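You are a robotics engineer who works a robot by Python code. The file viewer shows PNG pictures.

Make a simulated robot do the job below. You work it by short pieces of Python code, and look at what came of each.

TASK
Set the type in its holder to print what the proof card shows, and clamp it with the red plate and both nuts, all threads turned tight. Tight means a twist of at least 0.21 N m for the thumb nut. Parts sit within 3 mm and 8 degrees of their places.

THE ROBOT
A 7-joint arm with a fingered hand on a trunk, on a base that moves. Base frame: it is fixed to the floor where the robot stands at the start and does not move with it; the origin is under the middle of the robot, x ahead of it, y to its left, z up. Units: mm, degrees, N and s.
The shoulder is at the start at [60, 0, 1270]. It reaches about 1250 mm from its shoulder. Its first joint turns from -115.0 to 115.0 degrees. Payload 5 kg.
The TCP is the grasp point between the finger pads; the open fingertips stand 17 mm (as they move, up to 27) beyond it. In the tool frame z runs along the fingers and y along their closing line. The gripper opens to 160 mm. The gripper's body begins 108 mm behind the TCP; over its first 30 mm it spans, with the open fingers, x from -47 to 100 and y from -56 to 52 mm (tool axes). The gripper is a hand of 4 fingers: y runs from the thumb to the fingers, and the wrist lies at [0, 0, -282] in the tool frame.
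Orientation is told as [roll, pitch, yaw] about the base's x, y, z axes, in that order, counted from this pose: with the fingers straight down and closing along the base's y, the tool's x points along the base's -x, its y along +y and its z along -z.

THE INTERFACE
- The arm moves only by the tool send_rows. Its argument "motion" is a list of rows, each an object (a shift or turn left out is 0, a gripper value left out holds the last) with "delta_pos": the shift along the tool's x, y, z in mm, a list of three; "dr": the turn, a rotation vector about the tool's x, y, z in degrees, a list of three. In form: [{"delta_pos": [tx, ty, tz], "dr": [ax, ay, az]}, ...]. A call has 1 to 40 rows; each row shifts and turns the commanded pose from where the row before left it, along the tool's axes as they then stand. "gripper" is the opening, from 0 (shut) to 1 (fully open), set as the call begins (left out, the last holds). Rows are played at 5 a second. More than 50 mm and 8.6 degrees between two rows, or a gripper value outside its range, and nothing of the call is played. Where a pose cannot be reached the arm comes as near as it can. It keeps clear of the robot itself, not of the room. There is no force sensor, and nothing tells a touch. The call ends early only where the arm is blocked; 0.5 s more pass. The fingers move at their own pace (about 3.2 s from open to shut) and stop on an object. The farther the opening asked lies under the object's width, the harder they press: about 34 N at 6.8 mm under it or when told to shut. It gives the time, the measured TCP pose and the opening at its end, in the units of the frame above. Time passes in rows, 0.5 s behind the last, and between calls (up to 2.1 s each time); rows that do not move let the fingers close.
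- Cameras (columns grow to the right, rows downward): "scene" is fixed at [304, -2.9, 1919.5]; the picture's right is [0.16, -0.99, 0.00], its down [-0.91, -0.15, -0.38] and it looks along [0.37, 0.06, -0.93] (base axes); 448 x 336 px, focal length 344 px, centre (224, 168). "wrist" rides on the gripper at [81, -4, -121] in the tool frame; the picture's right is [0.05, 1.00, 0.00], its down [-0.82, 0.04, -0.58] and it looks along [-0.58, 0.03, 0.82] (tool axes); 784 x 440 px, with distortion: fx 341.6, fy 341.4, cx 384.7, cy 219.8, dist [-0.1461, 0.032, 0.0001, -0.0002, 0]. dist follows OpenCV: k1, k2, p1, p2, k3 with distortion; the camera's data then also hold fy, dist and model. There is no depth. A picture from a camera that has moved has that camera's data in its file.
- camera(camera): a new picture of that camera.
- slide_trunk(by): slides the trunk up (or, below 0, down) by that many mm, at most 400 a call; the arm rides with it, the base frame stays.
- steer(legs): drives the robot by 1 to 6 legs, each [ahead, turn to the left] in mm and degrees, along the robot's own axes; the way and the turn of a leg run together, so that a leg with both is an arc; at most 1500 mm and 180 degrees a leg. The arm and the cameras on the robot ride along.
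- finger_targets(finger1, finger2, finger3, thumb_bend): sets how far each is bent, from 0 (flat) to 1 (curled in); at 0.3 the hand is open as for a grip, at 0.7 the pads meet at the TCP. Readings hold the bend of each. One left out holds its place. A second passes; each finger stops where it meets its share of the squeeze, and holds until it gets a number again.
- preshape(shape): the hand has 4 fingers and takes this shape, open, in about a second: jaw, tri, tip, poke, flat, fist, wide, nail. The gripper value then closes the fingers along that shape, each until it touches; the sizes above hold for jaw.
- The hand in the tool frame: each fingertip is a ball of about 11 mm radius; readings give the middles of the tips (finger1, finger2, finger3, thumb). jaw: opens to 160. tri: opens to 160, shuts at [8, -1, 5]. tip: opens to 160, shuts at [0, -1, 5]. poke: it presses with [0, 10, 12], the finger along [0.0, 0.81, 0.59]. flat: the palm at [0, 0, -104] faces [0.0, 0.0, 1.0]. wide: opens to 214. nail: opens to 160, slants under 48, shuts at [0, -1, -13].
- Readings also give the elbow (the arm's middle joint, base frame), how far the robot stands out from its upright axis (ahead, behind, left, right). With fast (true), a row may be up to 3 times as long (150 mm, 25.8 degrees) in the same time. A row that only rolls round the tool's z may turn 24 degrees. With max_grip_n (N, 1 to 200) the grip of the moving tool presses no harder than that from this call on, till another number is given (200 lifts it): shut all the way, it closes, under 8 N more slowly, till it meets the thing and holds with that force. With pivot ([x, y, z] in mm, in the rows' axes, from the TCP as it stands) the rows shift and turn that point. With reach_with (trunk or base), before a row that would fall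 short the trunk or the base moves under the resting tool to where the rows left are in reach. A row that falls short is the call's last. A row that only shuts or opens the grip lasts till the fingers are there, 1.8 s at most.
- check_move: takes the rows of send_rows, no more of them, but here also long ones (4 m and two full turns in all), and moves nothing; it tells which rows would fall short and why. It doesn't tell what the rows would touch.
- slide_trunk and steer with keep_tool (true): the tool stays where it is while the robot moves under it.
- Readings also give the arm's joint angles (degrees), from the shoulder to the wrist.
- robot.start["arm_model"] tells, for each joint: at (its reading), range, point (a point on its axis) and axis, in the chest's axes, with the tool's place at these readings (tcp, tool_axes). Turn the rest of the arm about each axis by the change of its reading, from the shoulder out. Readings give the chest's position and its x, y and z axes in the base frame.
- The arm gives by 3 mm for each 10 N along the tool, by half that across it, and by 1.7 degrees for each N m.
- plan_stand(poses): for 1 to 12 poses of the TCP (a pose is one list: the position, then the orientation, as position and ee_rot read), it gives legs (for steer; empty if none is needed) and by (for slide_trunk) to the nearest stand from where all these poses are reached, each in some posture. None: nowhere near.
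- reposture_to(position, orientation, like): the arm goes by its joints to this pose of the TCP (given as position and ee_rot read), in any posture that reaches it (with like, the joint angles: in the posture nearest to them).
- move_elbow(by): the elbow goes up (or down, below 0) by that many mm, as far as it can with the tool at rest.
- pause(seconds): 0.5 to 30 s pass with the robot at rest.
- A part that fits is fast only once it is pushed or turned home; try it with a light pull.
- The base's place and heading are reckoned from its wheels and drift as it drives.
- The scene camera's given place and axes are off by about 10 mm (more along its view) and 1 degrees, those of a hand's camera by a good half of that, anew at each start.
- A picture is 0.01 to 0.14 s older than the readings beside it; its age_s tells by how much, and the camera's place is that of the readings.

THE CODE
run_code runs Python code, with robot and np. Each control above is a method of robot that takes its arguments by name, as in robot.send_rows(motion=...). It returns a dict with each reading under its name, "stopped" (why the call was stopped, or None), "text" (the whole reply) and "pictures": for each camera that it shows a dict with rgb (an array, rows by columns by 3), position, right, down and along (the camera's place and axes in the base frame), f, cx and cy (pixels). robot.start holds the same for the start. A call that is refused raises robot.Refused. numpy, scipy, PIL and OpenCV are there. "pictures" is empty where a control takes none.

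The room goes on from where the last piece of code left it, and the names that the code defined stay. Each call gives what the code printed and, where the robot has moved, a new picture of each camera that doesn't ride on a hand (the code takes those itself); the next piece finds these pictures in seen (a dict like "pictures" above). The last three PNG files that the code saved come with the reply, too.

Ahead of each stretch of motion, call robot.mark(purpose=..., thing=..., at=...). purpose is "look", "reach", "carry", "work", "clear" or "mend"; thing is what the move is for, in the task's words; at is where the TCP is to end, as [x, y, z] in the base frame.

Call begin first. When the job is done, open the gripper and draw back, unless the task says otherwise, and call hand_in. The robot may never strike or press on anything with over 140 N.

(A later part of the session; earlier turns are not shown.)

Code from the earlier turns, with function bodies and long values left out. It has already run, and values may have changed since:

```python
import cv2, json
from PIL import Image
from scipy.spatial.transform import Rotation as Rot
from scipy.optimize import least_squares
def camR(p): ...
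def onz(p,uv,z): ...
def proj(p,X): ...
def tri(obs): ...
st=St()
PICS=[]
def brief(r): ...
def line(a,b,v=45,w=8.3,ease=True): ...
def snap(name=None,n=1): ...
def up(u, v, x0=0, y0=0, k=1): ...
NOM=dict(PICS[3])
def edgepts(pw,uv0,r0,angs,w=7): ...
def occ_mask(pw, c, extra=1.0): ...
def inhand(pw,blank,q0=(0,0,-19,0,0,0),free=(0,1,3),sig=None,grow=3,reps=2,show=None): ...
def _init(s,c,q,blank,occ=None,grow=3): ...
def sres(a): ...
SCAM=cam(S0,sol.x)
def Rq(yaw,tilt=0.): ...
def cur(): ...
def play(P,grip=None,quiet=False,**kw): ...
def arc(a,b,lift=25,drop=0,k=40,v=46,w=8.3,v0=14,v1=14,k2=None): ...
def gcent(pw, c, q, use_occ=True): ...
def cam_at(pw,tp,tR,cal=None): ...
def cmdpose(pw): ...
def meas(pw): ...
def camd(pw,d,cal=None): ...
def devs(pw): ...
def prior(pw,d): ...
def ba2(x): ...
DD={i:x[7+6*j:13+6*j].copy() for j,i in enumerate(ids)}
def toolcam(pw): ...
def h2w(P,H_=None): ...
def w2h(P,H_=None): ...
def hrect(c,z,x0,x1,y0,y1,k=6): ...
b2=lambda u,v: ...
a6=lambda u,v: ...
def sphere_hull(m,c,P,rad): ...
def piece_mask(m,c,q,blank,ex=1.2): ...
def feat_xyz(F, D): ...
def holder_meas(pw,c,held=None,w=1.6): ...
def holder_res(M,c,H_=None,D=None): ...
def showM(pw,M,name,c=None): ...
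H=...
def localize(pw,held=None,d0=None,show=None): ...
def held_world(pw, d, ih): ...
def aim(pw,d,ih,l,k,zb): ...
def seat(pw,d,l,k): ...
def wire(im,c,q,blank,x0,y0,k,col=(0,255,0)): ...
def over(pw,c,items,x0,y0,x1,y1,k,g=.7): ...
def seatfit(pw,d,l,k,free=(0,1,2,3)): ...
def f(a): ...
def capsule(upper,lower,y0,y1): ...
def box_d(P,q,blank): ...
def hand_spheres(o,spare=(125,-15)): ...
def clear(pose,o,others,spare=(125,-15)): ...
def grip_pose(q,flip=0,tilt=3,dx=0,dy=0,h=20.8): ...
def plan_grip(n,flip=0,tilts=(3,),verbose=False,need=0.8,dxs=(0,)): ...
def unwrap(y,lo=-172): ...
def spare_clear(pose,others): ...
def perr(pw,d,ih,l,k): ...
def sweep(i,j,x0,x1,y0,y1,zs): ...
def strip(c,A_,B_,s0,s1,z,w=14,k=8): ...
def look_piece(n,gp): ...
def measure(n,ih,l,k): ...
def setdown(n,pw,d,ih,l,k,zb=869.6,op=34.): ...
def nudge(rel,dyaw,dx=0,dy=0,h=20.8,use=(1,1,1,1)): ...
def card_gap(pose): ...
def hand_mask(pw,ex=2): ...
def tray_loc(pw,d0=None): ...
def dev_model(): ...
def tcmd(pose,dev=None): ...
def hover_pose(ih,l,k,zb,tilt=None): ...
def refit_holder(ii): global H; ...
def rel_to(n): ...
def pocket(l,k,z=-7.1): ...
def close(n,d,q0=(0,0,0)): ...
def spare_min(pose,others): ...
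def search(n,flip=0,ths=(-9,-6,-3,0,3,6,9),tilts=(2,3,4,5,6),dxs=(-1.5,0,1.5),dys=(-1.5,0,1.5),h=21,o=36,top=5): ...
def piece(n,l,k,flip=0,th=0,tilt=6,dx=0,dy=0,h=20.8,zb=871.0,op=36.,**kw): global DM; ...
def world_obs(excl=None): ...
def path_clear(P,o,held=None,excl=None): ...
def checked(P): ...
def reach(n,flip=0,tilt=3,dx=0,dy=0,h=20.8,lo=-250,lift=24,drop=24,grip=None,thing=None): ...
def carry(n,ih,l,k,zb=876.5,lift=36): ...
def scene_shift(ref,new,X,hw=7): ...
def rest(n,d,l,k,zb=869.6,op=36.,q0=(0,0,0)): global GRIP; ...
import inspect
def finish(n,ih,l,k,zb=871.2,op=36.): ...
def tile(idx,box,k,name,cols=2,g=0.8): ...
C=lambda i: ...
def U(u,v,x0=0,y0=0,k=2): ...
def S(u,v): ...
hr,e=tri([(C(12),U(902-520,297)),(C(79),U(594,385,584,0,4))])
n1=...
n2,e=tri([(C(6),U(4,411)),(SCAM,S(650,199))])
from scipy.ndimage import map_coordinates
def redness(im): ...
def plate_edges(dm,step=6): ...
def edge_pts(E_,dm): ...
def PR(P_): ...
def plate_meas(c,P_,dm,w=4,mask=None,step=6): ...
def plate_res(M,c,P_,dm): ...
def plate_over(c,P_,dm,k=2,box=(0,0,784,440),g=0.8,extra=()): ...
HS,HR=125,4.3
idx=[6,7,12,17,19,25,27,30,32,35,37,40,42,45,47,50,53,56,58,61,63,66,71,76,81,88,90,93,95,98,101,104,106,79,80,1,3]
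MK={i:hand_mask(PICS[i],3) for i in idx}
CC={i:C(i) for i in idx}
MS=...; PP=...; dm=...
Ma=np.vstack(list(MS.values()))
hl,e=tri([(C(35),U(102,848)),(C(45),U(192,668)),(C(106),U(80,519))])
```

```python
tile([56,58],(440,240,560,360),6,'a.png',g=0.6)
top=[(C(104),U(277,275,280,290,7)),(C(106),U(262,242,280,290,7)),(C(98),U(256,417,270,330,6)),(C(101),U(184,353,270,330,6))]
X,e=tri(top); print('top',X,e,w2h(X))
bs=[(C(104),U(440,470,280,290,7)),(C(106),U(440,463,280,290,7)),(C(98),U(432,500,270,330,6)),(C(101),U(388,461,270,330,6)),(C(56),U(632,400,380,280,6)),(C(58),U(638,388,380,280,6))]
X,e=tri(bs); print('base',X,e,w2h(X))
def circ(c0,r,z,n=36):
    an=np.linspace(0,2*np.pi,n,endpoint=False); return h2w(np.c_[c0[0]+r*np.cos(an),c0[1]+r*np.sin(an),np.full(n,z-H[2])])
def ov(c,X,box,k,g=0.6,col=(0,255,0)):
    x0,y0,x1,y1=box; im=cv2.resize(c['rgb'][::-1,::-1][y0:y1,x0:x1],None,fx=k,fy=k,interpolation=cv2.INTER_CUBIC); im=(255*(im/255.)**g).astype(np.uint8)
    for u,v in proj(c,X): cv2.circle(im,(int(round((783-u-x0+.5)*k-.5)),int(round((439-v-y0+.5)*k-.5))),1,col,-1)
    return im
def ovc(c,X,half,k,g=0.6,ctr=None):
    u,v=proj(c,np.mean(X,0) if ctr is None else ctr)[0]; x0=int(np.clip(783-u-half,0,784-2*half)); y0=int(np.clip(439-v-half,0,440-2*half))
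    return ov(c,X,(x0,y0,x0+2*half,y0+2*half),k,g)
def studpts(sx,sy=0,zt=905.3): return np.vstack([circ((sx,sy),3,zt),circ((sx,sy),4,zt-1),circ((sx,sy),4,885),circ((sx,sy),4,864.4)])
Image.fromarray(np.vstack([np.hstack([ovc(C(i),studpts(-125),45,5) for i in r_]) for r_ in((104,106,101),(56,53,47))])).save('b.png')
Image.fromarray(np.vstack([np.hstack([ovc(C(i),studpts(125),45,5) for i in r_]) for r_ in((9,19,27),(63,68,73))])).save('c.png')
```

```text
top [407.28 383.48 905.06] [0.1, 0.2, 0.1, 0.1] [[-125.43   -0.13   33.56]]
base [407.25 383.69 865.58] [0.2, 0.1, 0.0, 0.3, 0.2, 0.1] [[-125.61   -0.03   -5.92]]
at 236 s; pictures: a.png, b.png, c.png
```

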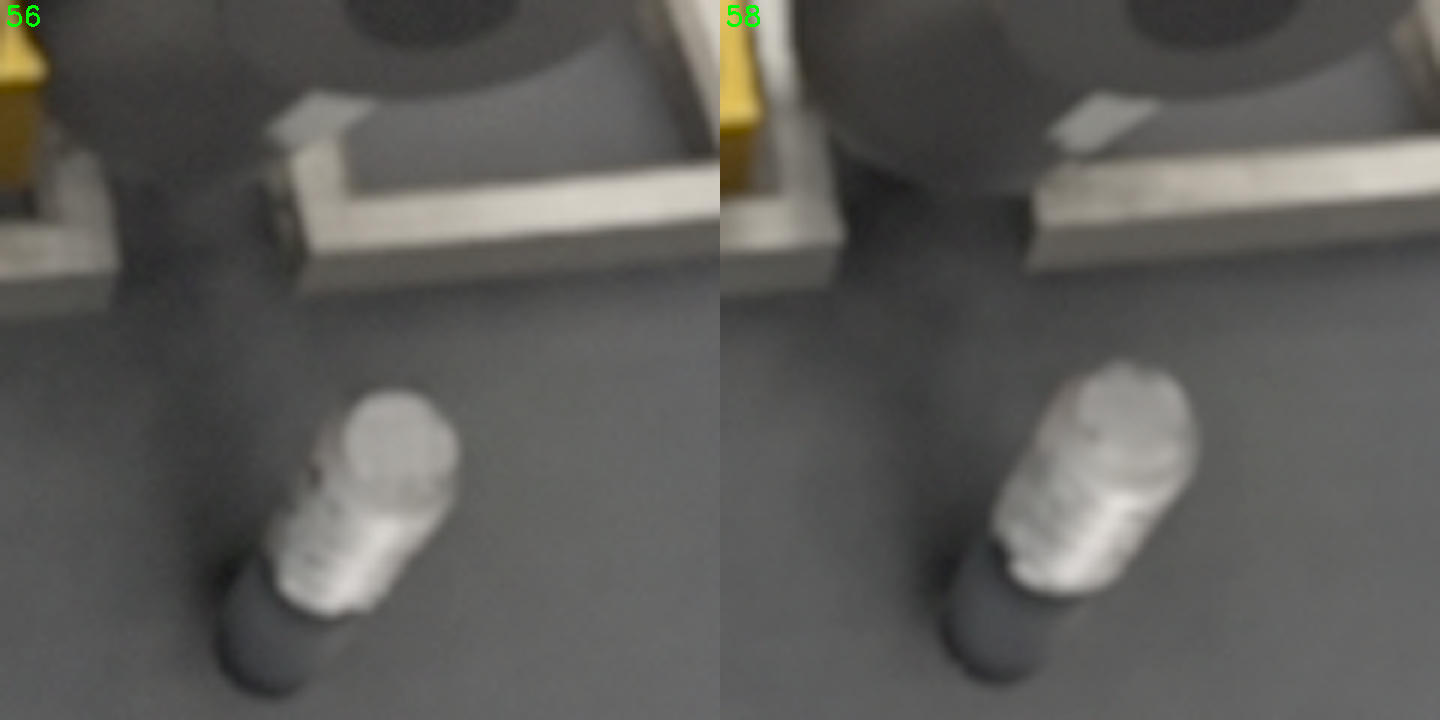

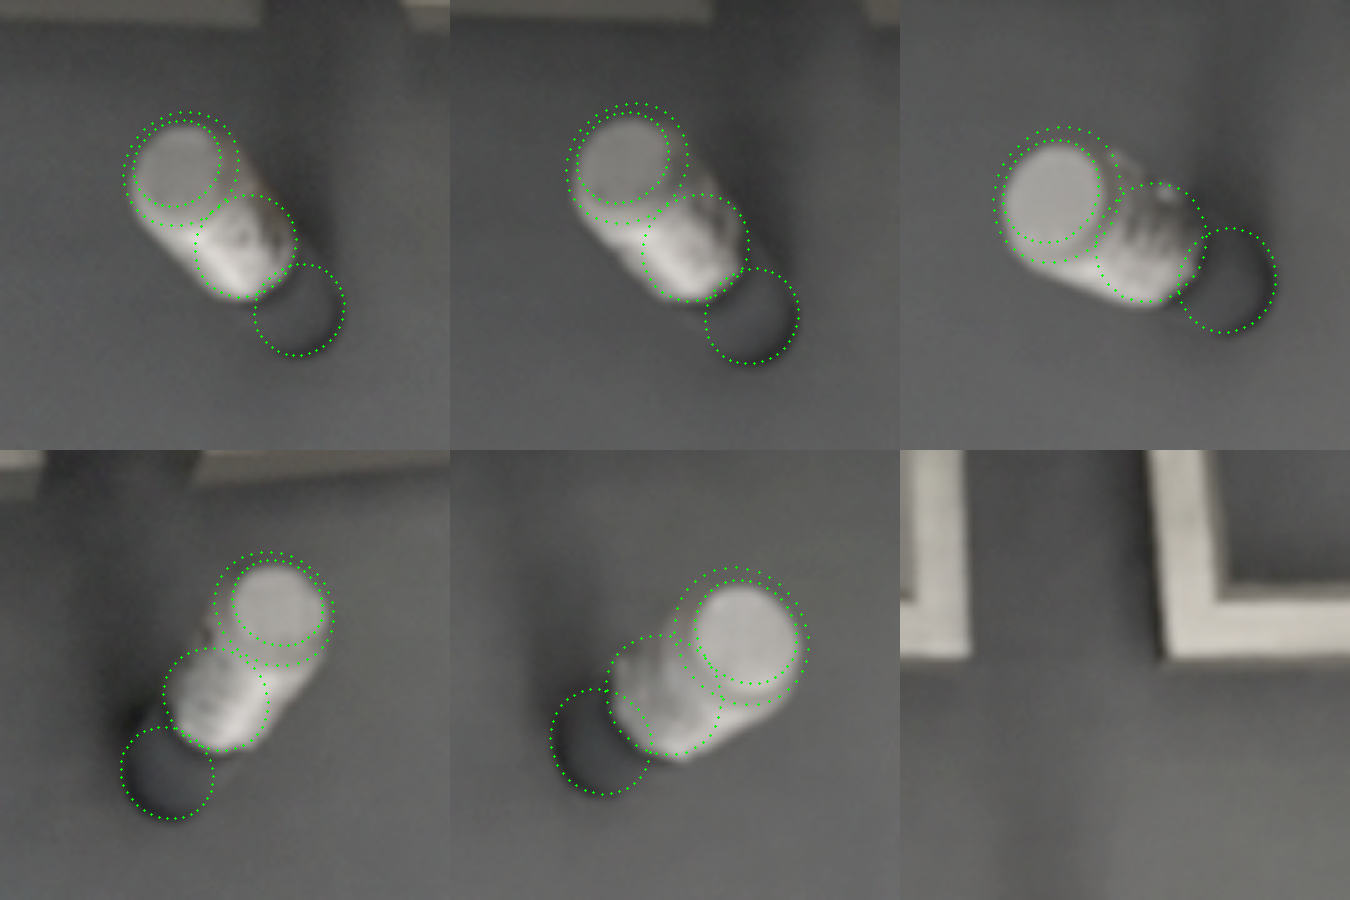

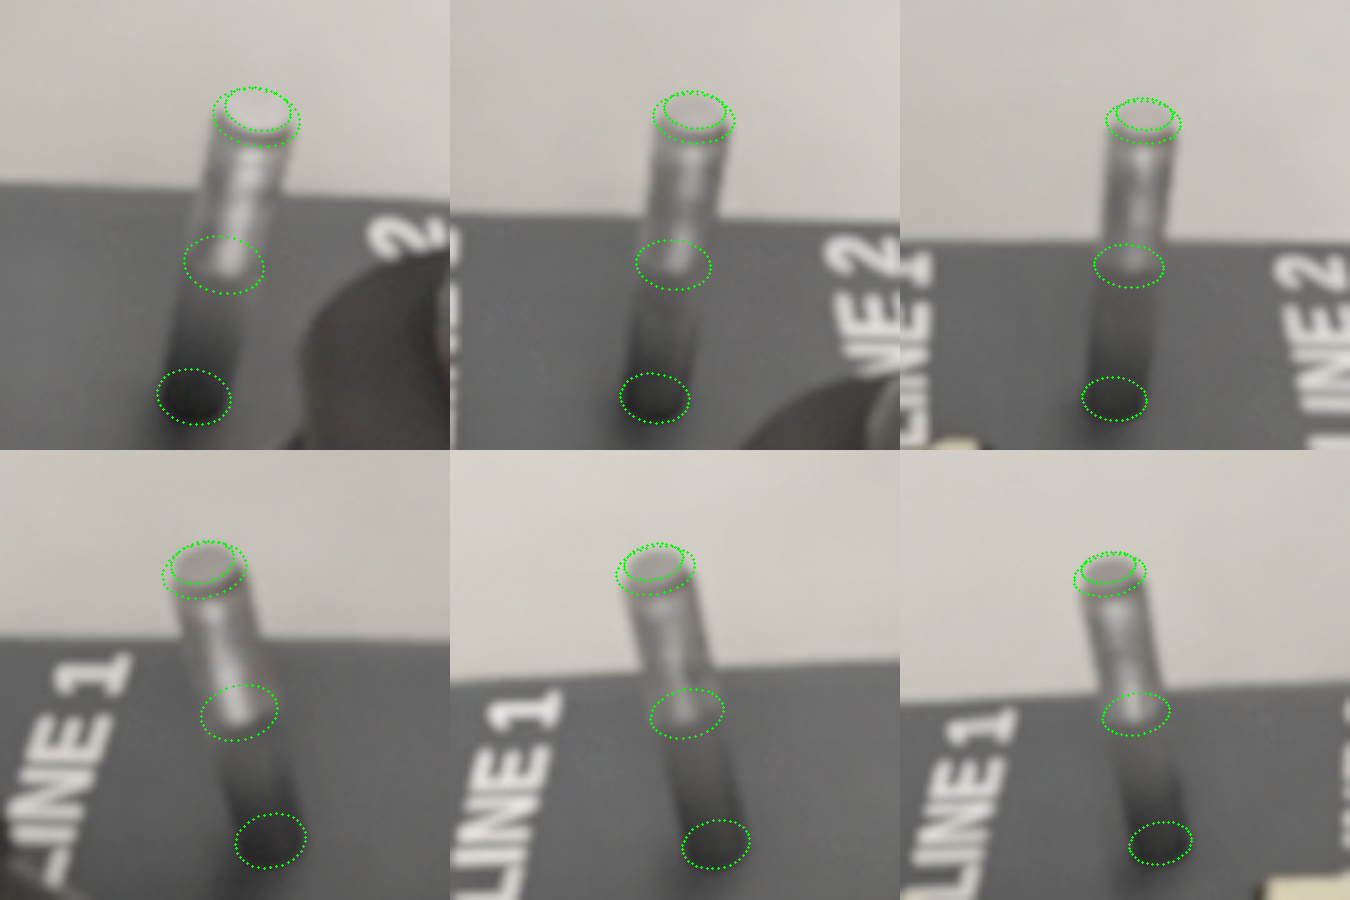

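```python
seen_w=set()
for i,p in enumerate(PICS):
    if 'w' in p and round(p['w']/4) not in seen_w:
        seen_w.add(round(p['w']/4)); print(i,p['w'],np.round(p['tips'],1).tolist())
print(robot.start['text'][:1500])
tile([35,45,56,1],{35:(150,365,220,435),45:(175,280,245,350),56:(180,225,250,295),1:(65,270,135,340)},10,'a.png',g=0.7)
tile([30,35,56,53],{30:(0,225,70,295),35:(0,195,70,265),56:(5,130,75,200),53:(0,150,70,220)},10,'b.png',g=1.3)
```

```text
0 159.8 [[30.0, 89.9, 7.6], [0.4, 90.1, 6.4], [-29.9, 90.3, 7.5], [-0.1, -92.0, 3.8]]
1 67.0 [[30.5, 124.2, -14.8], [0.8, 36.5, 5.7], [-30.1, 124.6, -15.1], [0.0, -53.2, 4.0]]
3 47.6 [[29.8, 125.1, -15.0], [-0.2, 34.3, 7.3], [-29.8, 124.9, -14.9], [-0.5, -36.8, 4.3]]
4 42.7 [[29.8, 125.1, -15.0], [-0.4, 31.6, 7.0], [-29.8, 124.9, -14.9], [0.0, -33.5, 3.7]]
5 27.5 [[30.3, 120.3, -10.6], [0.2, 21.8, 6.2], [-30.2, 119.4, -10.6], [-0.5, -26.2, 3.9]]
9 37.6 [[29.4, 118.3, -8.8], [0.2, 29.4, 6.2], [-29.5, 118.3, -9.6], [0.2, -31.9, 4.4]]
10 32.6 [[30.0, 125.0, -15.0], [0.6, 26.1, 6.4], [-29.6, 125.2, -15.5], [0.2, -28.8, 3.8]]
11 20.4 [[29.4, 116.8, -7.1], [-0.3, 18.5, 6.3], [-30.4, 116.8, -8.0], [-0.3, -23.0, 3.3]]
12 13.6 [[29.6, 123.7, -15.0], [-0.1, 17.7, 6.5], [-30.0, 124.9, -14.6], [-0.2, -19.2, 4.1]]
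15 25.2 [[29.9, 109.3, -3.9], [-0.2, 23.5, 5.6], [-29.9, 114.2, -5.8], [-0.1, -25.3, 4.0]]
21 126.8 [[31.0, 116.9, -8.1], [0.0, 26.8, 10.3], [-30.1, 115.6, -8.3], [0.0, -21.3, 5.0]]
22 15.7 [[31.0, 115.9, -8.0], [-0.1, 29.9, 9.9], [-30.0, 114.2, -5.8], [0.5, -21.7, 5.1]]
38 38.1 [[30.2, 123.9, -15.1], [0.2, 28.8, 5.7], [-30.3, 124.8, -15.1], [-0.4, -30.4, 4.1]]
clock: 0.0
position: [577.9, -269.8, 1191.0]
ee_rot: [0.1, 0.0, 0.0]
grip_width: 159.8
shape: jaw
bend: [0.3, 0.3, 0.3, 0.3]
fingertips: [[30.0, 89.9, 7.6], [0.4, 90.1, 6.4], [-29.9, 90.3, 7.5], [-0.1, -92.0, 3.8]]
joint angles: [43.4, 19.4, 19.1, 110.6, -7.9, 51.3, -110.3]
elbow: [215.9, -128.8, 1730.8]
trunk travel left (down, up): [-625.0, 365.0]
robot x, y, heading: [5.8, -2.3, 0.3]
stands out: [643.0, 310.0, 350.0, 377.0]
chest position: [0.3, -0.5, 1270.0]
chest axes: [[1.0, 0.0, -0.0001], [0.0, 1.0, 0.0], [0.0001, 0.0, 1.0]]
at 236 s; pictures: a.png, b.png
```

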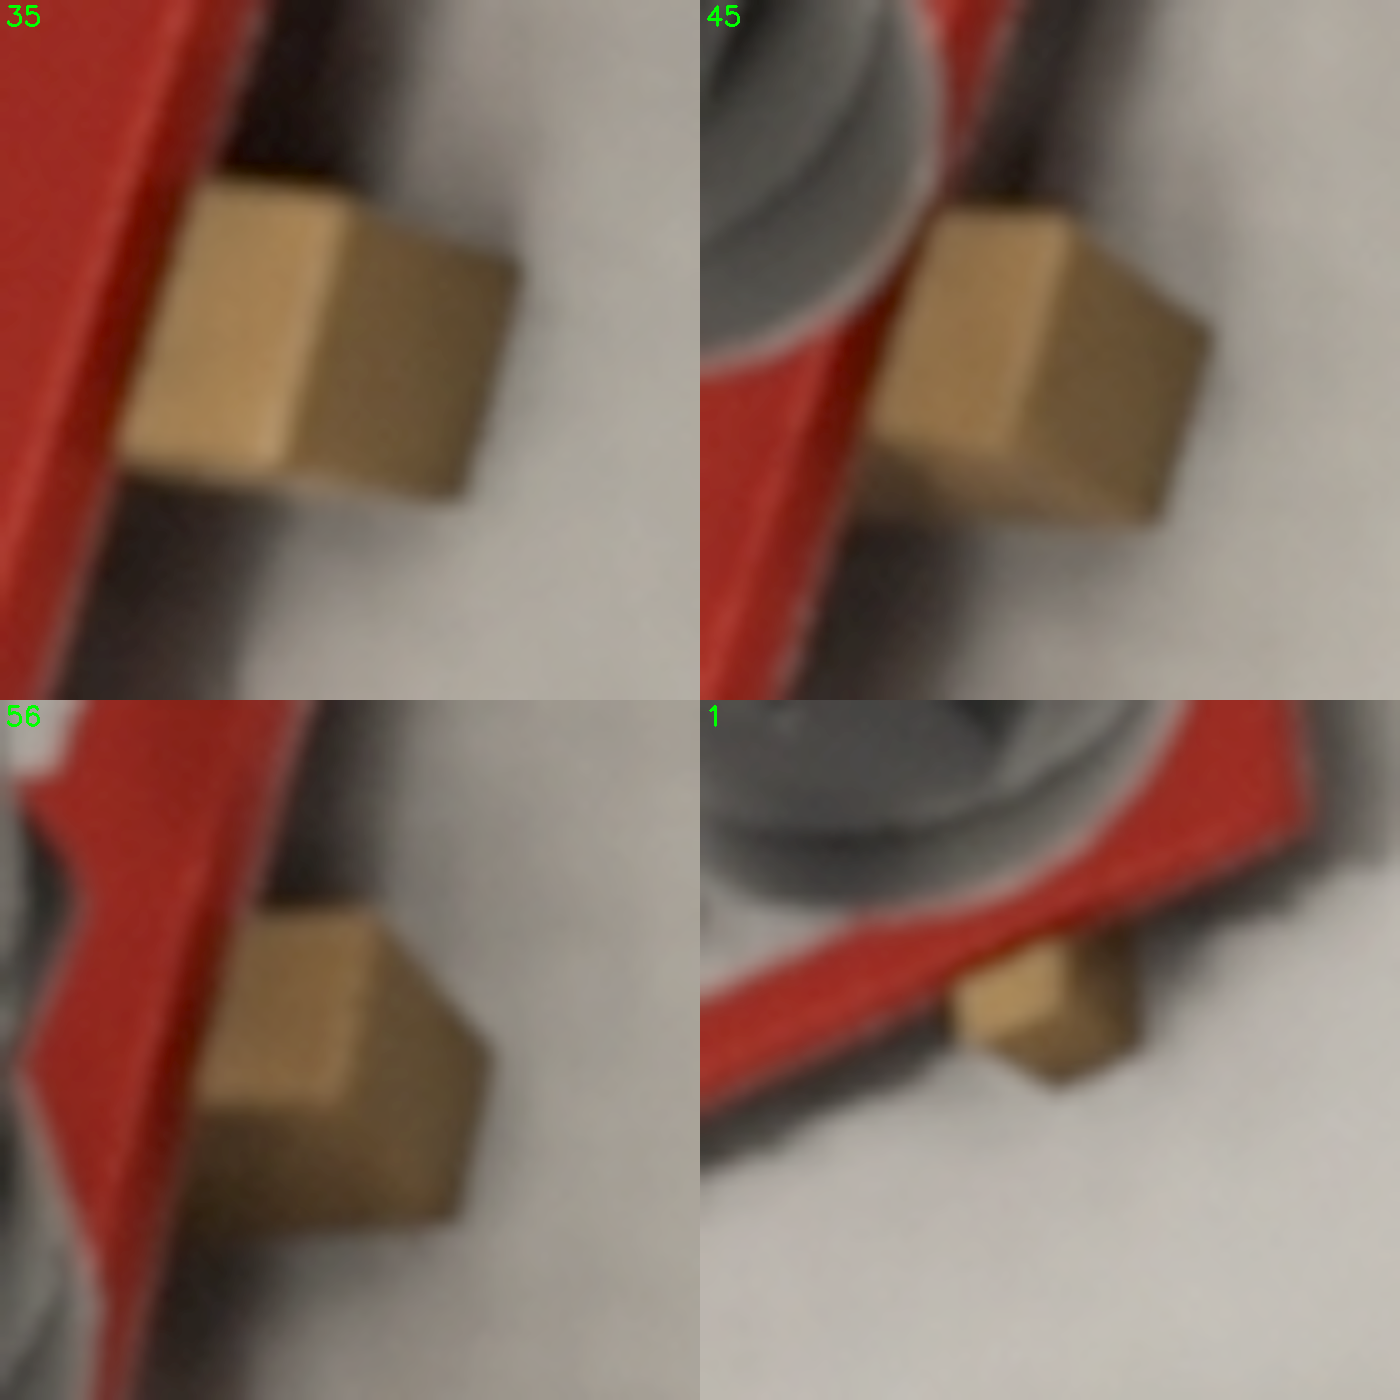

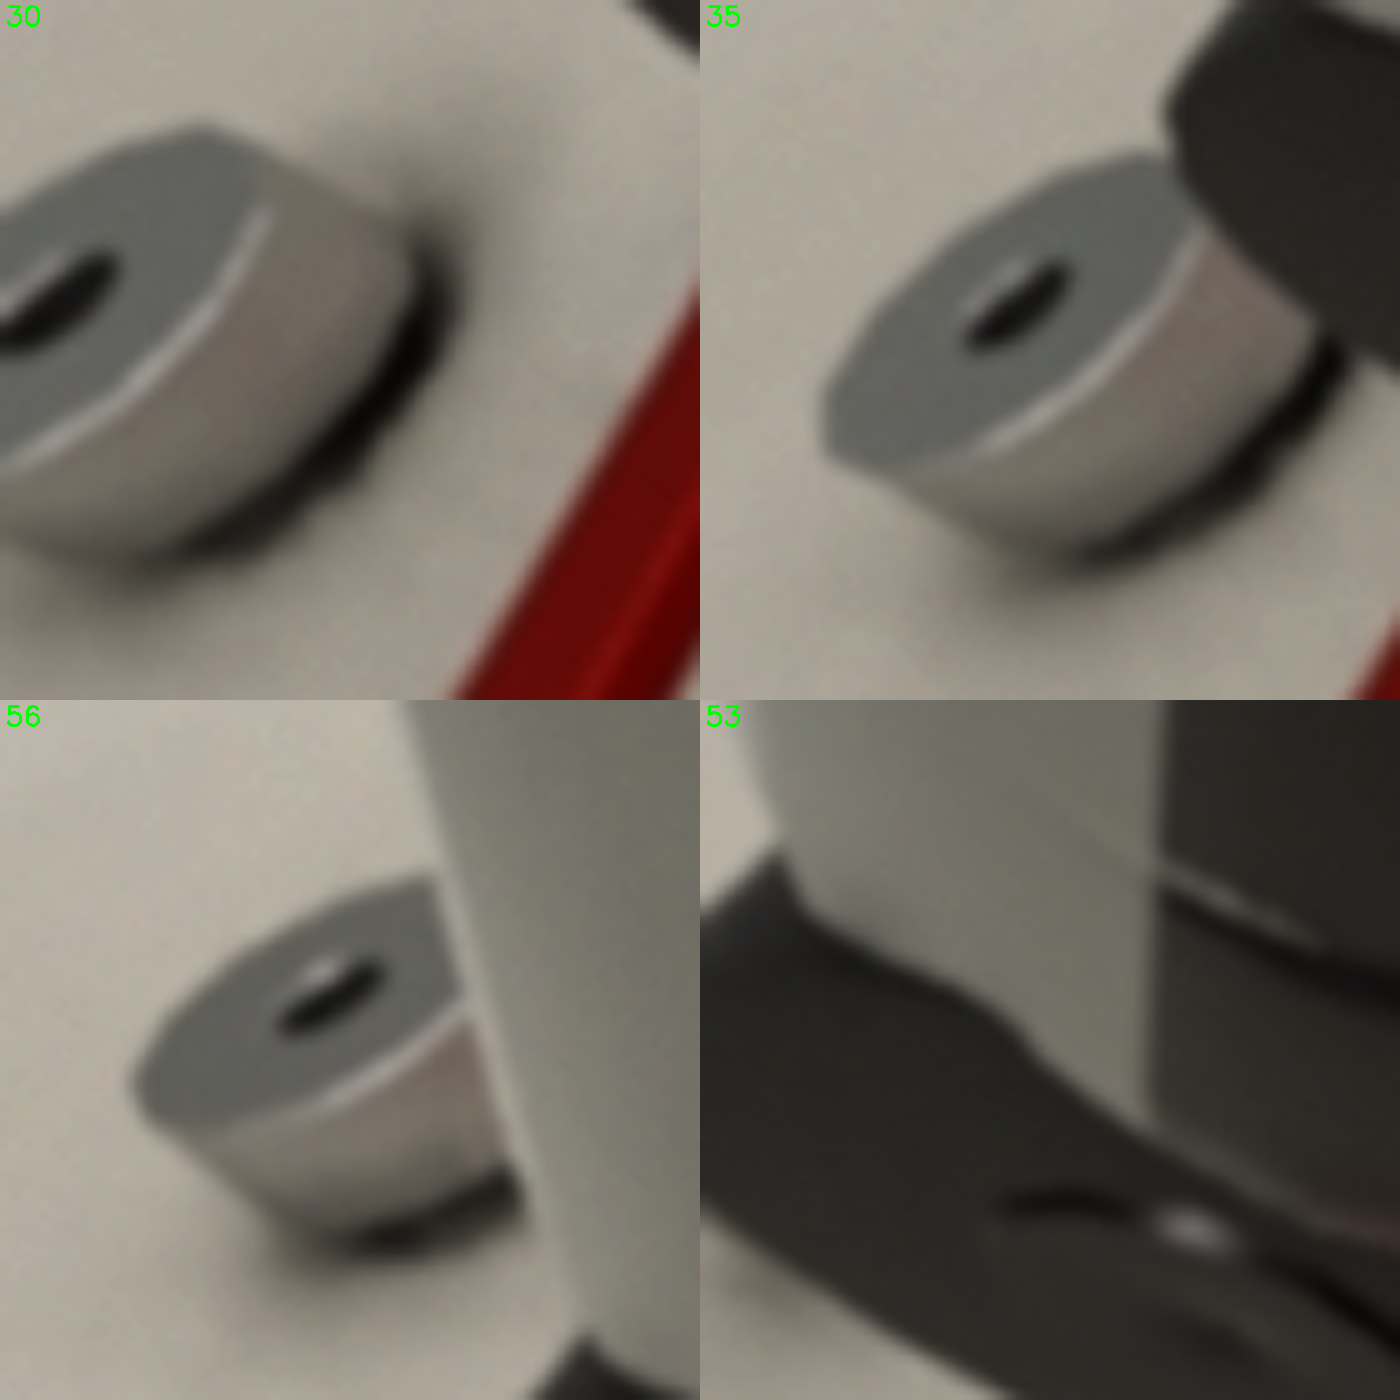

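```python
o35=(150,365,10);o45=(175,280,10);o56=(180,225,10)
for nm,a,b,c in (('topfar',(350,195),(370,212),(378,208)),('topnear',(285,480),(308,452),(345,405)),('botfar',(525,265),(515,330),(495,350)),('botnear',(467,503),(462,525),(462,520))):
    X,e=tri([(C(35),U(*a,*o35)),(C(45),U(*b,*o45)),(C(56),U(*c,*o56))]); print(nm,X,e,(X-PP[:3])@PR(PP))
X,e=tri([(C(30),U(48,300,0,225,10)),(C(35),U(313,302,0,195,10)),(C(56),U(327,293,5,130,10))]); print('nut1',X,e)
N1=X.copy()
def wc(c0,r,z,n=48):
    an=np.linspace(0,2*np.pi,n,endpoint=False); return np.c_[c0[0]+r*np.cos(an),c0[1]+r*np.sin(an),np.full(n,z)]
def nutpts(X,r=15,h=16): return np.vstack([wc(X,r,X[2]),wc(X,r,X[2]-h),wc(X,4,X[2],16)])
Image.fromarray(np.hstack([ovc(C(i),nutpts(N1,15,N1[2]-852),35,7,1.0) for i in (30,35,56)])).save('a.png')
```

```text
topfar [549.85 415.77 864.43] [0.2, 0.3, 0.1] [-101.73  -59.42   -5.23]
topnear [541.02 424.86 864.64] [0.3, 0.4, 0.2] [-114.36  -60.46   -5.02]
botfar [549.24 416.06 849.81] [0.1, 0.2, 0.1] [-102.35  -59.71  -19.85]
botnear [541.78 424.42 850.14] [0.1, 0.1, 0.0] [-113.54  -60.16  -19.52]
nut1 [748.84 455.21 866.05] [0.1, 0.1, 0.1]
at 236 s; pictures: a.png
```

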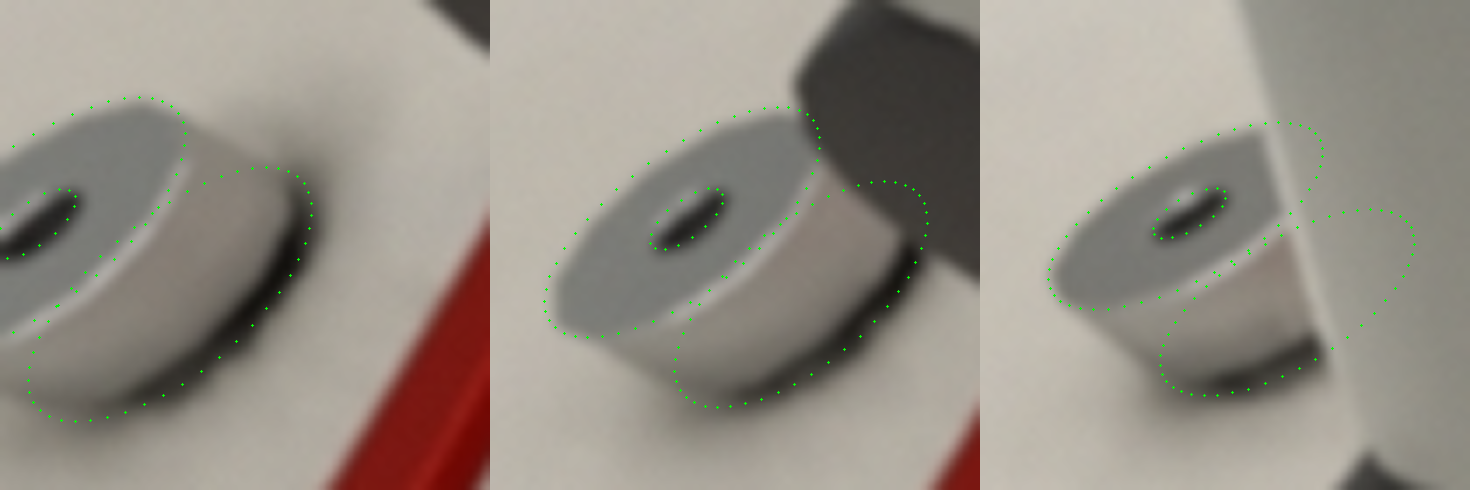

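```python
DM,_=dev_model()
GP=np.r_[PP[:2],872.3,PP[3],1.0]
GP[:2]+=-(Rq(GP[3],GP[4])@np.array([0,-1,5.]))[:2]
hv=tcmd(GP); hv[2]+=36
P=arc(cur(),hv,lift=24,drop=0,k=30,k2=22,v0=12,v1=14); print(len(P),path_clear(P,36),np.round(P,1))
checked(P)
robot.mark(purpose='reach',thing='red plate',at=[float(v) for v in GP[:3]])
play(P)
r=robot.preshape(shape='jaw'); st.last=r; brief(r); print(r['fingertips'])
pw=snap('a.png')
d=np.array(devs(pw)[0]*.5+devs(pw)[1]*.5); print(d)
Image.fromarray(plate_over(camd(pw,d),PP,dm)).save('a.png')
```

```text
9 (9.4, 'K@', 1) [[412.1 330.3 904.1 -52.    4. ]
 [423.9 332.4 923.4 -51.8   3.7]
 [460.6 338.9 929.4 -51.6   3.3]
 [505.2 346.9 930.8 -51.4   2.8]
 [550.  354.9 929.3 -51.2   2.4]
 [592.7 362.5 925.8 -51.    1.9]
 [626.1 368.4 921.  -50.8   1.6]
 [649.5 372.6 915.3 -50.7   1.3]
 [660.8 374.6 907.3 -50.5   1. ]]
t 238.7 pos [661.6, 376.5, 906.8] rot [0.9, 0.1, -50.8] w 35.8 stop None | cmd [660.82 374.62 907.25] -50.54 | j [-27.5, 51.2, 6.1, 95.4, -8.3, 32.9, -1.0]
t 239.6 pos [661.1, 376.5, 906.7] rot [1.1, 0.1, -50.7] w 159.6 stop None | cmd [660.82 374.62 907.25] -50.54 | j [-27.6, 51.1, 6.0, 95.7, -8.3, 32.5, -0.9]
[[30.8, 92.2, 6.2], [-0.1, 87.7, 6.6], [-30.8, 91.1, 6.3], [0.0, -89.5, 5.9]]
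pic 107
[ 0.82  2.38  0.03  0.09 -0.06 -0.24]
at 240 s; pictures: scene, a.png
```

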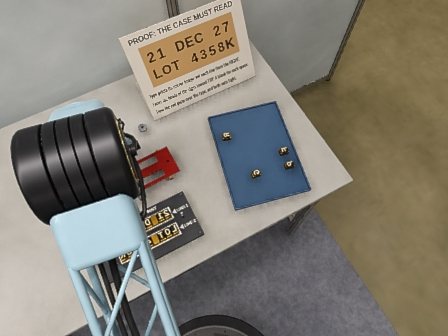

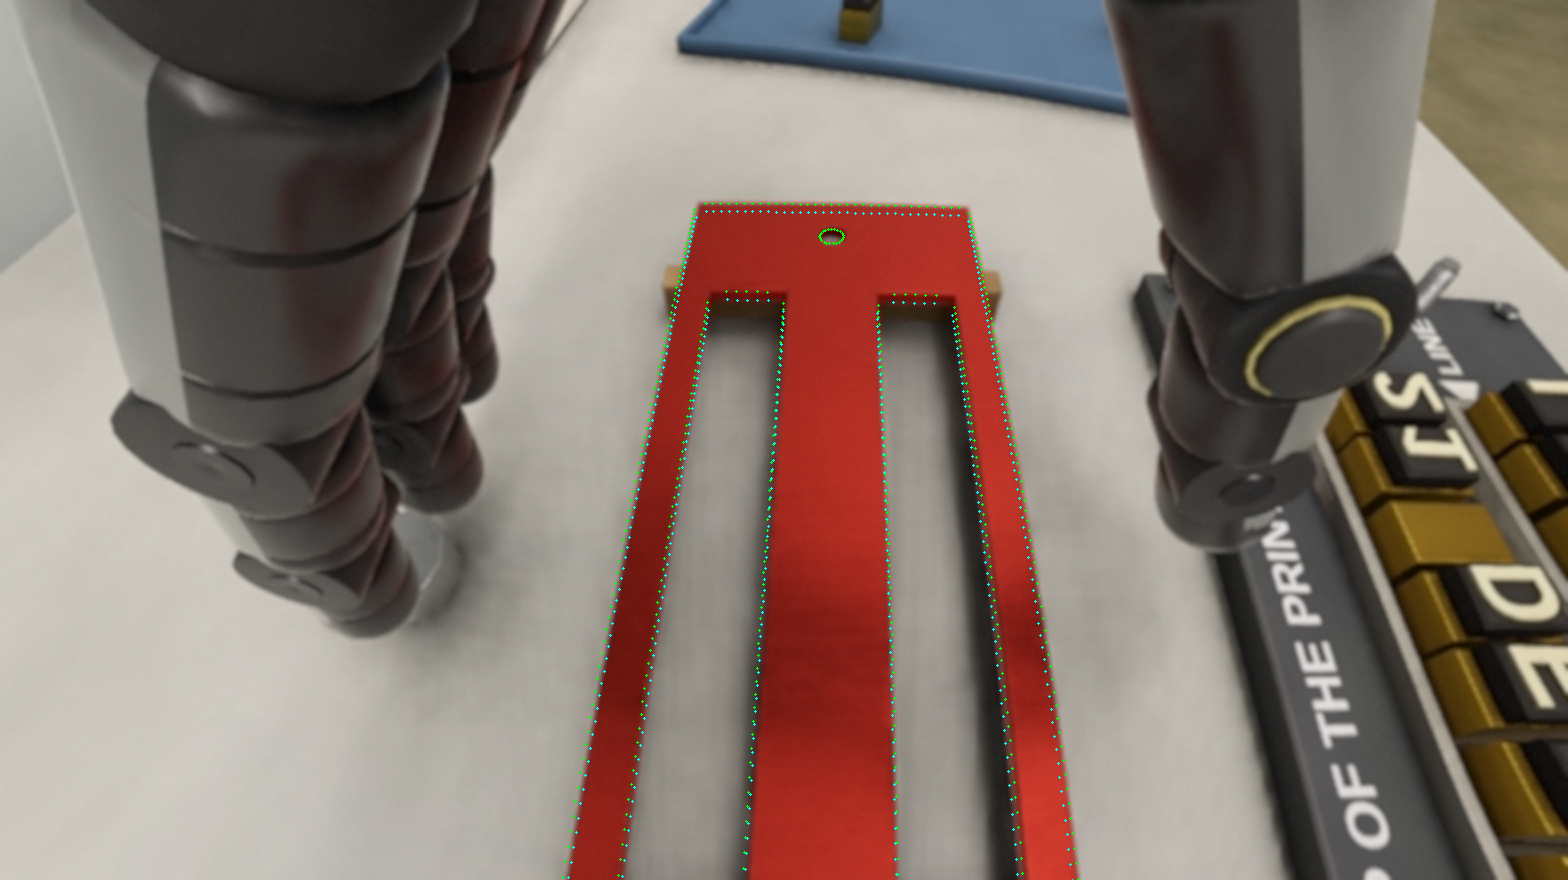

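```python
def jaw_mask(pw,ex=3):
    m=np.zeros((440,784),np.uint8); cn=cam_at(NOM,np.zeros(3),np.eye(3)); T=pw['tips']
    for t in T[:3]:
        b=np.array([t[0],45,-100]); mid=np.array([t[0],0.5*t[1]+45,-45]); sphere_hull(m,cn,[t,mid],[11+ex,17+ex]); sphere_hull(m,cn,[mid,0.5*mid+0.5*b],[17+ex,18+ex])
    t=T[3]; mid=np.array([0,0.5*t[1]-48,-48]); sphere_hull(m,cn,[t,mid],[13+ex,19+ex]); sphere_hull(m,cn,[mid,np.array([0,-50,-100])],[19+ex,20+ex])
    return m
def plate_loc(pw,d=None):
    d=np.array(devs(pw)[0]*.5+devs(pw)[1]*.5) if d is None else d; mk=jaw_mask(pw)
    for w in(4,2):
        M=plate_meas(camd(pw,d),PP,dm,w,mk,4)
        sol=least_squares(lambda a:np.r_[plate_res(M,camd(pw,a),PP,dm)/.7,prior(pw,a)],d,loss='soft_l1'); d=sol.x
    r_=plate_res(M,camd(pw,d),PP,dm); print('plate loc',d,[(int((M[:,4]==t).sum()),round(float(np.mean(r_[M[:,4]==t])),2)) for t in range(5) if (M[:,4]==t).any()],np.median(np.abs(r_)),'read',devs(pw)[0],'cam',devs(pw)[1])
    return d,M
d,M=plate_loc(pw); DD[107]=d
# joint refinement with the earlier pictures
def res(a):
    return np.concatenate([plate_res(MS[i],CC[i],np.r_[a[:4],0,0],a[4:10])*(0.15 if i in(79,80,1,3) else .4) for i in idx]+[plate_res(M,camd(pw,a[10:]),np.r_[a[:4],0,0],a[4:10])/.7,prior(pw,a[10:])])
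sol=least_squares(res,np.r_[PP[:4],dm,d],loss='soft_l1'); print(sol.x)
Image.fromarray(ovc(camd(pw,d),np.vstack([wc([0,0],4.5,0,24)+[125,0,0]])@PR(PP).T+PP[:3],25,16,0.9)).save('a.png')
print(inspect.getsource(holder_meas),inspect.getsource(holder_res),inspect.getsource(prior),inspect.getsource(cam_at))
```

```text
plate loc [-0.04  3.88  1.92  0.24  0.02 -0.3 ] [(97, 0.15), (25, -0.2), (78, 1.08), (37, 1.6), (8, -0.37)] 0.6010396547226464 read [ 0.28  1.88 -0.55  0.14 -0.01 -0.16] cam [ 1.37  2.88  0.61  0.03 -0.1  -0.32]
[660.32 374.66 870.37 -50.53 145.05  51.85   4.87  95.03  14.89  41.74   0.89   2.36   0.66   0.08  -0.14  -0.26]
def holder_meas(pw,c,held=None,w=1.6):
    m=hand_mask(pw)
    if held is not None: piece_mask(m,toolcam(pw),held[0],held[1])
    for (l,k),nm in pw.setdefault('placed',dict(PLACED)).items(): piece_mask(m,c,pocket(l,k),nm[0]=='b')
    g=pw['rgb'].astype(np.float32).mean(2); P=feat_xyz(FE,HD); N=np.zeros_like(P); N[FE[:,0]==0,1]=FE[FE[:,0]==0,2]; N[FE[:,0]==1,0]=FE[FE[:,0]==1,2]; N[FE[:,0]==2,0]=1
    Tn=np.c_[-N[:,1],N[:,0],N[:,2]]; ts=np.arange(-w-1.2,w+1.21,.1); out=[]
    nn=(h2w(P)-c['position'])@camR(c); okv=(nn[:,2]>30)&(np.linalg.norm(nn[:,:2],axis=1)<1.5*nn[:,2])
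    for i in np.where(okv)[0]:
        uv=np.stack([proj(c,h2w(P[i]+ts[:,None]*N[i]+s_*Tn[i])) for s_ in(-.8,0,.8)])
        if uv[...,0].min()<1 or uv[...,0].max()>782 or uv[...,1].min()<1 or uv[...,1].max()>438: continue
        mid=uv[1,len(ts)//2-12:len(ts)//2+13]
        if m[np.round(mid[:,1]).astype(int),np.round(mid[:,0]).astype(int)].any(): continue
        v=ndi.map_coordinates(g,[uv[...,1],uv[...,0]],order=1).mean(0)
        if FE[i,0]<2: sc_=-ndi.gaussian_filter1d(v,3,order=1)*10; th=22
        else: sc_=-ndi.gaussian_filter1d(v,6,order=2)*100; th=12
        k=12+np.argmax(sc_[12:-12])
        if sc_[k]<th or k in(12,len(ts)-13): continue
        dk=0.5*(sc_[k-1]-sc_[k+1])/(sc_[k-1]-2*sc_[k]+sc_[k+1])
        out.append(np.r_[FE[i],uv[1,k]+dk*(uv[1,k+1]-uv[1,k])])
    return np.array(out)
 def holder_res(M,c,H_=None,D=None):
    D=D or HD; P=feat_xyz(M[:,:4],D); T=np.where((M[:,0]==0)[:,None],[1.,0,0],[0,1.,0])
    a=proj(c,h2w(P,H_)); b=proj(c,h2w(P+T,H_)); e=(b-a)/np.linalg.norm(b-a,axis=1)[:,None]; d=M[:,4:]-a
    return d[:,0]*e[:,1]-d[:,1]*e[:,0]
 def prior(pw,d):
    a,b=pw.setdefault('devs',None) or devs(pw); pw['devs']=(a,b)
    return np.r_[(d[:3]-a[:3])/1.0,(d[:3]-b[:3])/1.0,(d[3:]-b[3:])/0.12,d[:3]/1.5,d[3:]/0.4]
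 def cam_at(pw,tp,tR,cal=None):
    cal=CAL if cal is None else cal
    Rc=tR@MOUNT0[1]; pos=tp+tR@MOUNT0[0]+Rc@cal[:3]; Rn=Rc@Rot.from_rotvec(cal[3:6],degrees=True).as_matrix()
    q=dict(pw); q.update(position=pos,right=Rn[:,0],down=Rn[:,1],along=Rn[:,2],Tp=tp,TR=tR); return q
at 240 s; pictures: a.png
```

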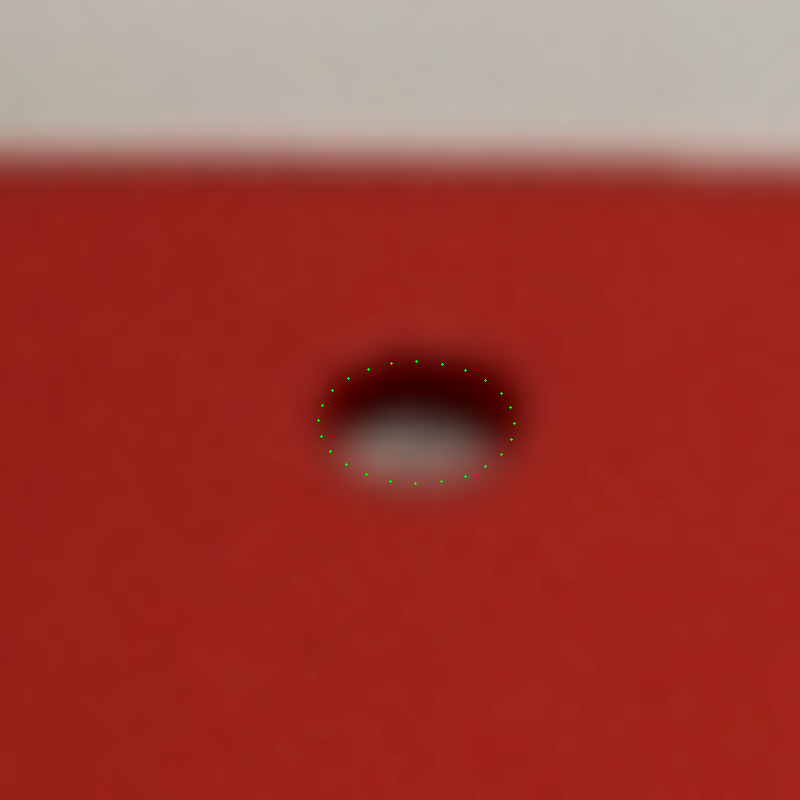

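```python
PP=np.r_[sol.x[:4],0,0]; dm=sol.x[4:10].copy(); HR=4.7
d,M=plate_loc(pw,sol.x[10:]); DD[107]=d
GP=np.r_[PP[:2],872.4,PP[3],1.0]; GP[:2]+=-(Rq(GP[3],GP[4])@np.array([0,-1,5.]))[:2]
tg=GP.copy(); tg[:3]-=d[:3]*[1,1,1]; tg[3]-=d[5]; print(tg)
P=line(cur(),tg,v=9); print(len(P))
r=play(P,grip=120/160); print(r['fingertips'])
pw=snap(); d,M=plate_loc(pw); DD[len(PICS)-1]=d; c=camd(pw,d)
T=pw['tips']@c['TR'].T+c['Tp']; print('tips in plate frame',(T-PP[:3])@PR(PP))
Image.fromarray(plate_over(c,PP,dm)).save('a.png')
```

```text
plate loc [ 0.99  2.26  0.55  0.1  -0.14 -0.24] [(97, 0.08), (23, 0.12), (79, 0.05), (54, 0.37), (8, 0.28)] 0.20088863959607525 read [ 0.28  1.88 -0.55  0.14 -0.01 -0.16] cam [ 1.37  2.88  0.61  0.03 -0.1  -0.32]
[660.04 372.98 871.85 -50.29   1.  ]
5
t 241.1 pos [661.6, 373.0, 871.6] rot [1.0, 0.1, -50.3] w 120.8 stop None | cmd [660.04 372.98 871.85] -50.29 | j [-27.7, 54.2, 5.7, 95.2, -8.8, 30.0, -1.1]
[[29.7, 70.2, 6.7], [-0.5, 70.6, 5.6], [-30.0, 68.3, 6.4], [-0.2, -74.9, 3.6]]
pic 108
plate loc [0.26 0.78 0.49 0.15 0.02 0.  ] [(84, -0.21), (24, 0.09), (78, 0.04), (56, -0.51), (8, 0.3)] 0.2440720871863601 read [ 1.56  0.02 -0.25  0.08  0.06 -0.01] cam [ 1.65  1.01  0.   -0.    0.03  0.  ]
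tips in plate frame [[-29.33  69.59  -3.33]
 [  0.87  70.1   -2.29]
 [ 30.37  67.94  -3.2 ]
 [  1.18 -75.41  -3.03]]
at 241 s; pictures: scene, a.png
```

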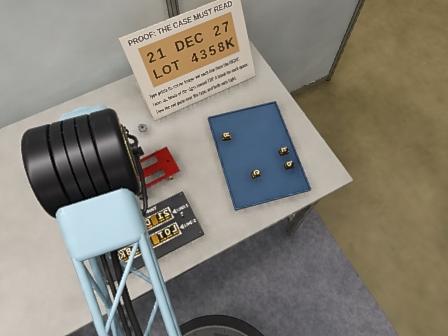

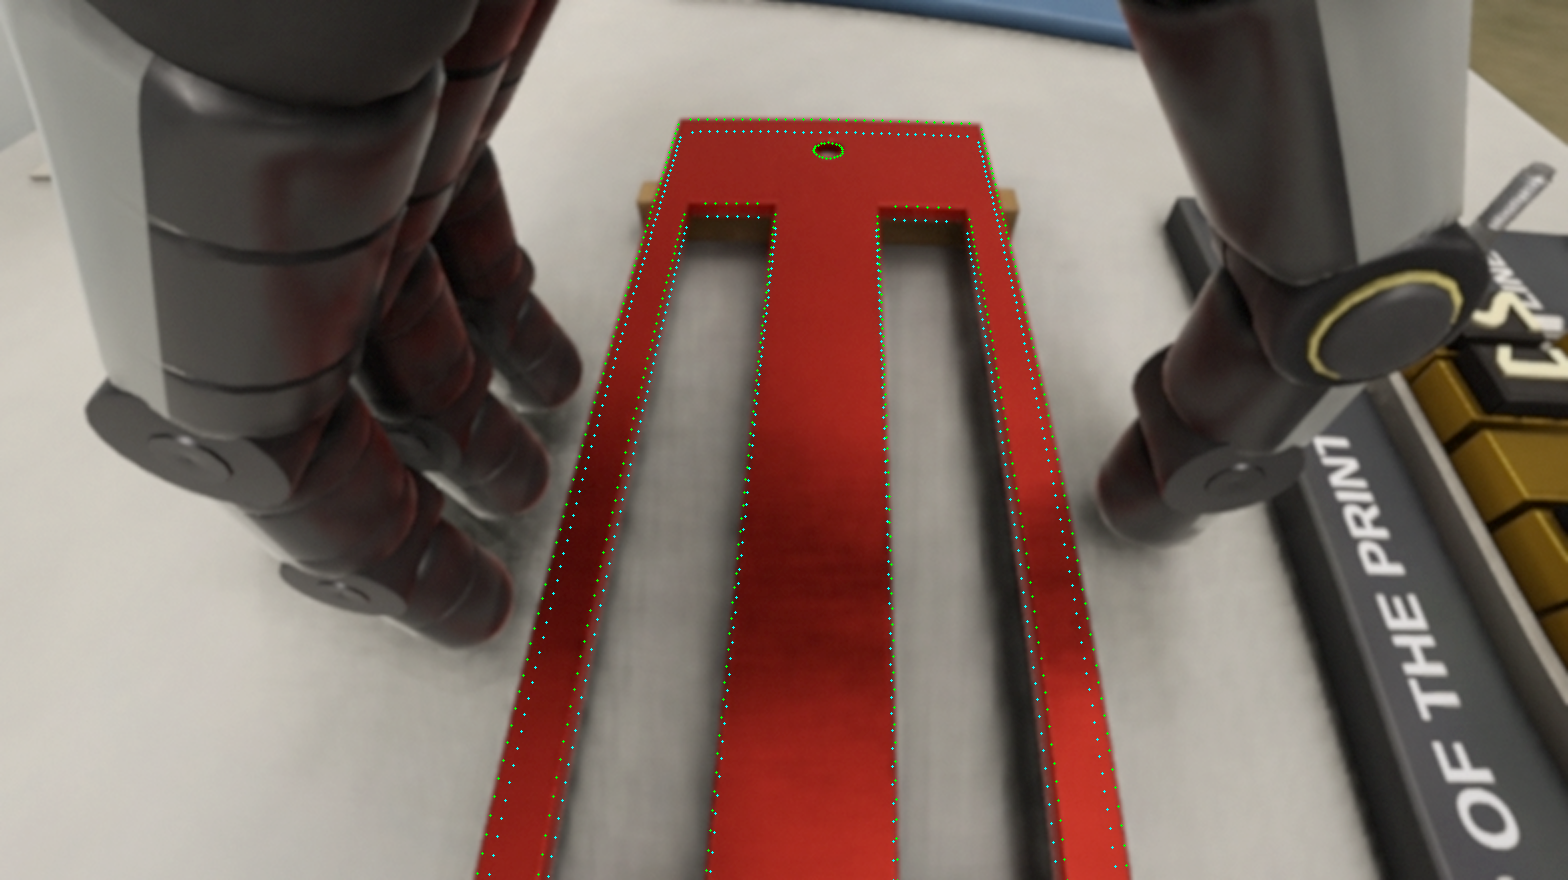

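```python
r=play([cur()],grip=88/160,max_grip_n=22); print(r['fingertips'],r['bend'])
def plate_inhand(pw,P0,free=(0,1,2,3,4,5),ws=(5,2.5)):
    # plate pose in a frame F: origin TCP, axes = tool axes turned so that z is up (x_F=-x_tool, y_F=y_tool)
    c=cam_at(pw,np.zeros(3),np.diag([-1.,1,-1])); mk=jaw_mask(pw); P_=np.array(P0,float); fr=list(free)
    for w in ws:
        M=plate_meas(c,P_,dm,w,mk,4)
        def f_(a):
            q=P_.copy(); q[fr]=a; return plate_res(M,c,q,dm)/.5
        sol=least_squares(f_,P_[fr],loss='soft_l1'); P_[fr]=sol.x
    sd=np.sqrt(np.diag(np.linalg.inv(sol.jac.T@sol.jac))); r_=plate_res(M,c,P_,dm)
    print('plate in hand',P_,'sd',sd,[(int((M[:,4]==t).sum()),round(float(np.mean(r_[M[:,4]==t])),2)) for t in range(5) if (M[:,4]==t).any()],np.median(np.abs(r_)).round(2))
    return P_,c,M
IH0,c,M=plate_inhand(PICS[108],[-0.7,0,-2,0,-1,0])
pw=snap(); IH,c,M=plate_inhand(pw,IH0+[0,-1.5,0,0,0,0])
Image.fromarray(plate_over(c,IH,dm)).save('a.png')
```

```text
t 242.5 pos [661.8, 373.2, 871.8] rot [1.0, 0.1, -50.3] w 95.3 stop None | cmd [660.04 372.98 871.85] -50.29 | j [-27.7, 54.2, 5.7, 95.2, -8.8, 30.1, -1.1]
[[29.7, 56.4, 6.1], [-0.9, 57.0, 6.5], [-30.4, 57.1, 5.4], [0.3, -64.2, 4.8]] [0.47, 0.47, 0.47, 0.45]
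plate in hand [-0.44  0.58 -1.98 -0.22 -1.21 -0.08] sd [0.25 0.03 0.07 0.02 0.1  0.06] [(83, -0.17), (24, 0.08), (79, 0.05), (51, -0.44), (8, 0.17)] 0.22
pic 109
plate in hand [-0.69 -2.36 -2.37 -0.28 -1.08 -0.18] sd [0.27 0.03 0.09 0.02 0.1  0.06] [(68, -0.27), (24, 0.11), (79, 0.0), (57, -0.45), (8, 0.31)] 0.28
at 242 s; pictures: scene, a.png
```

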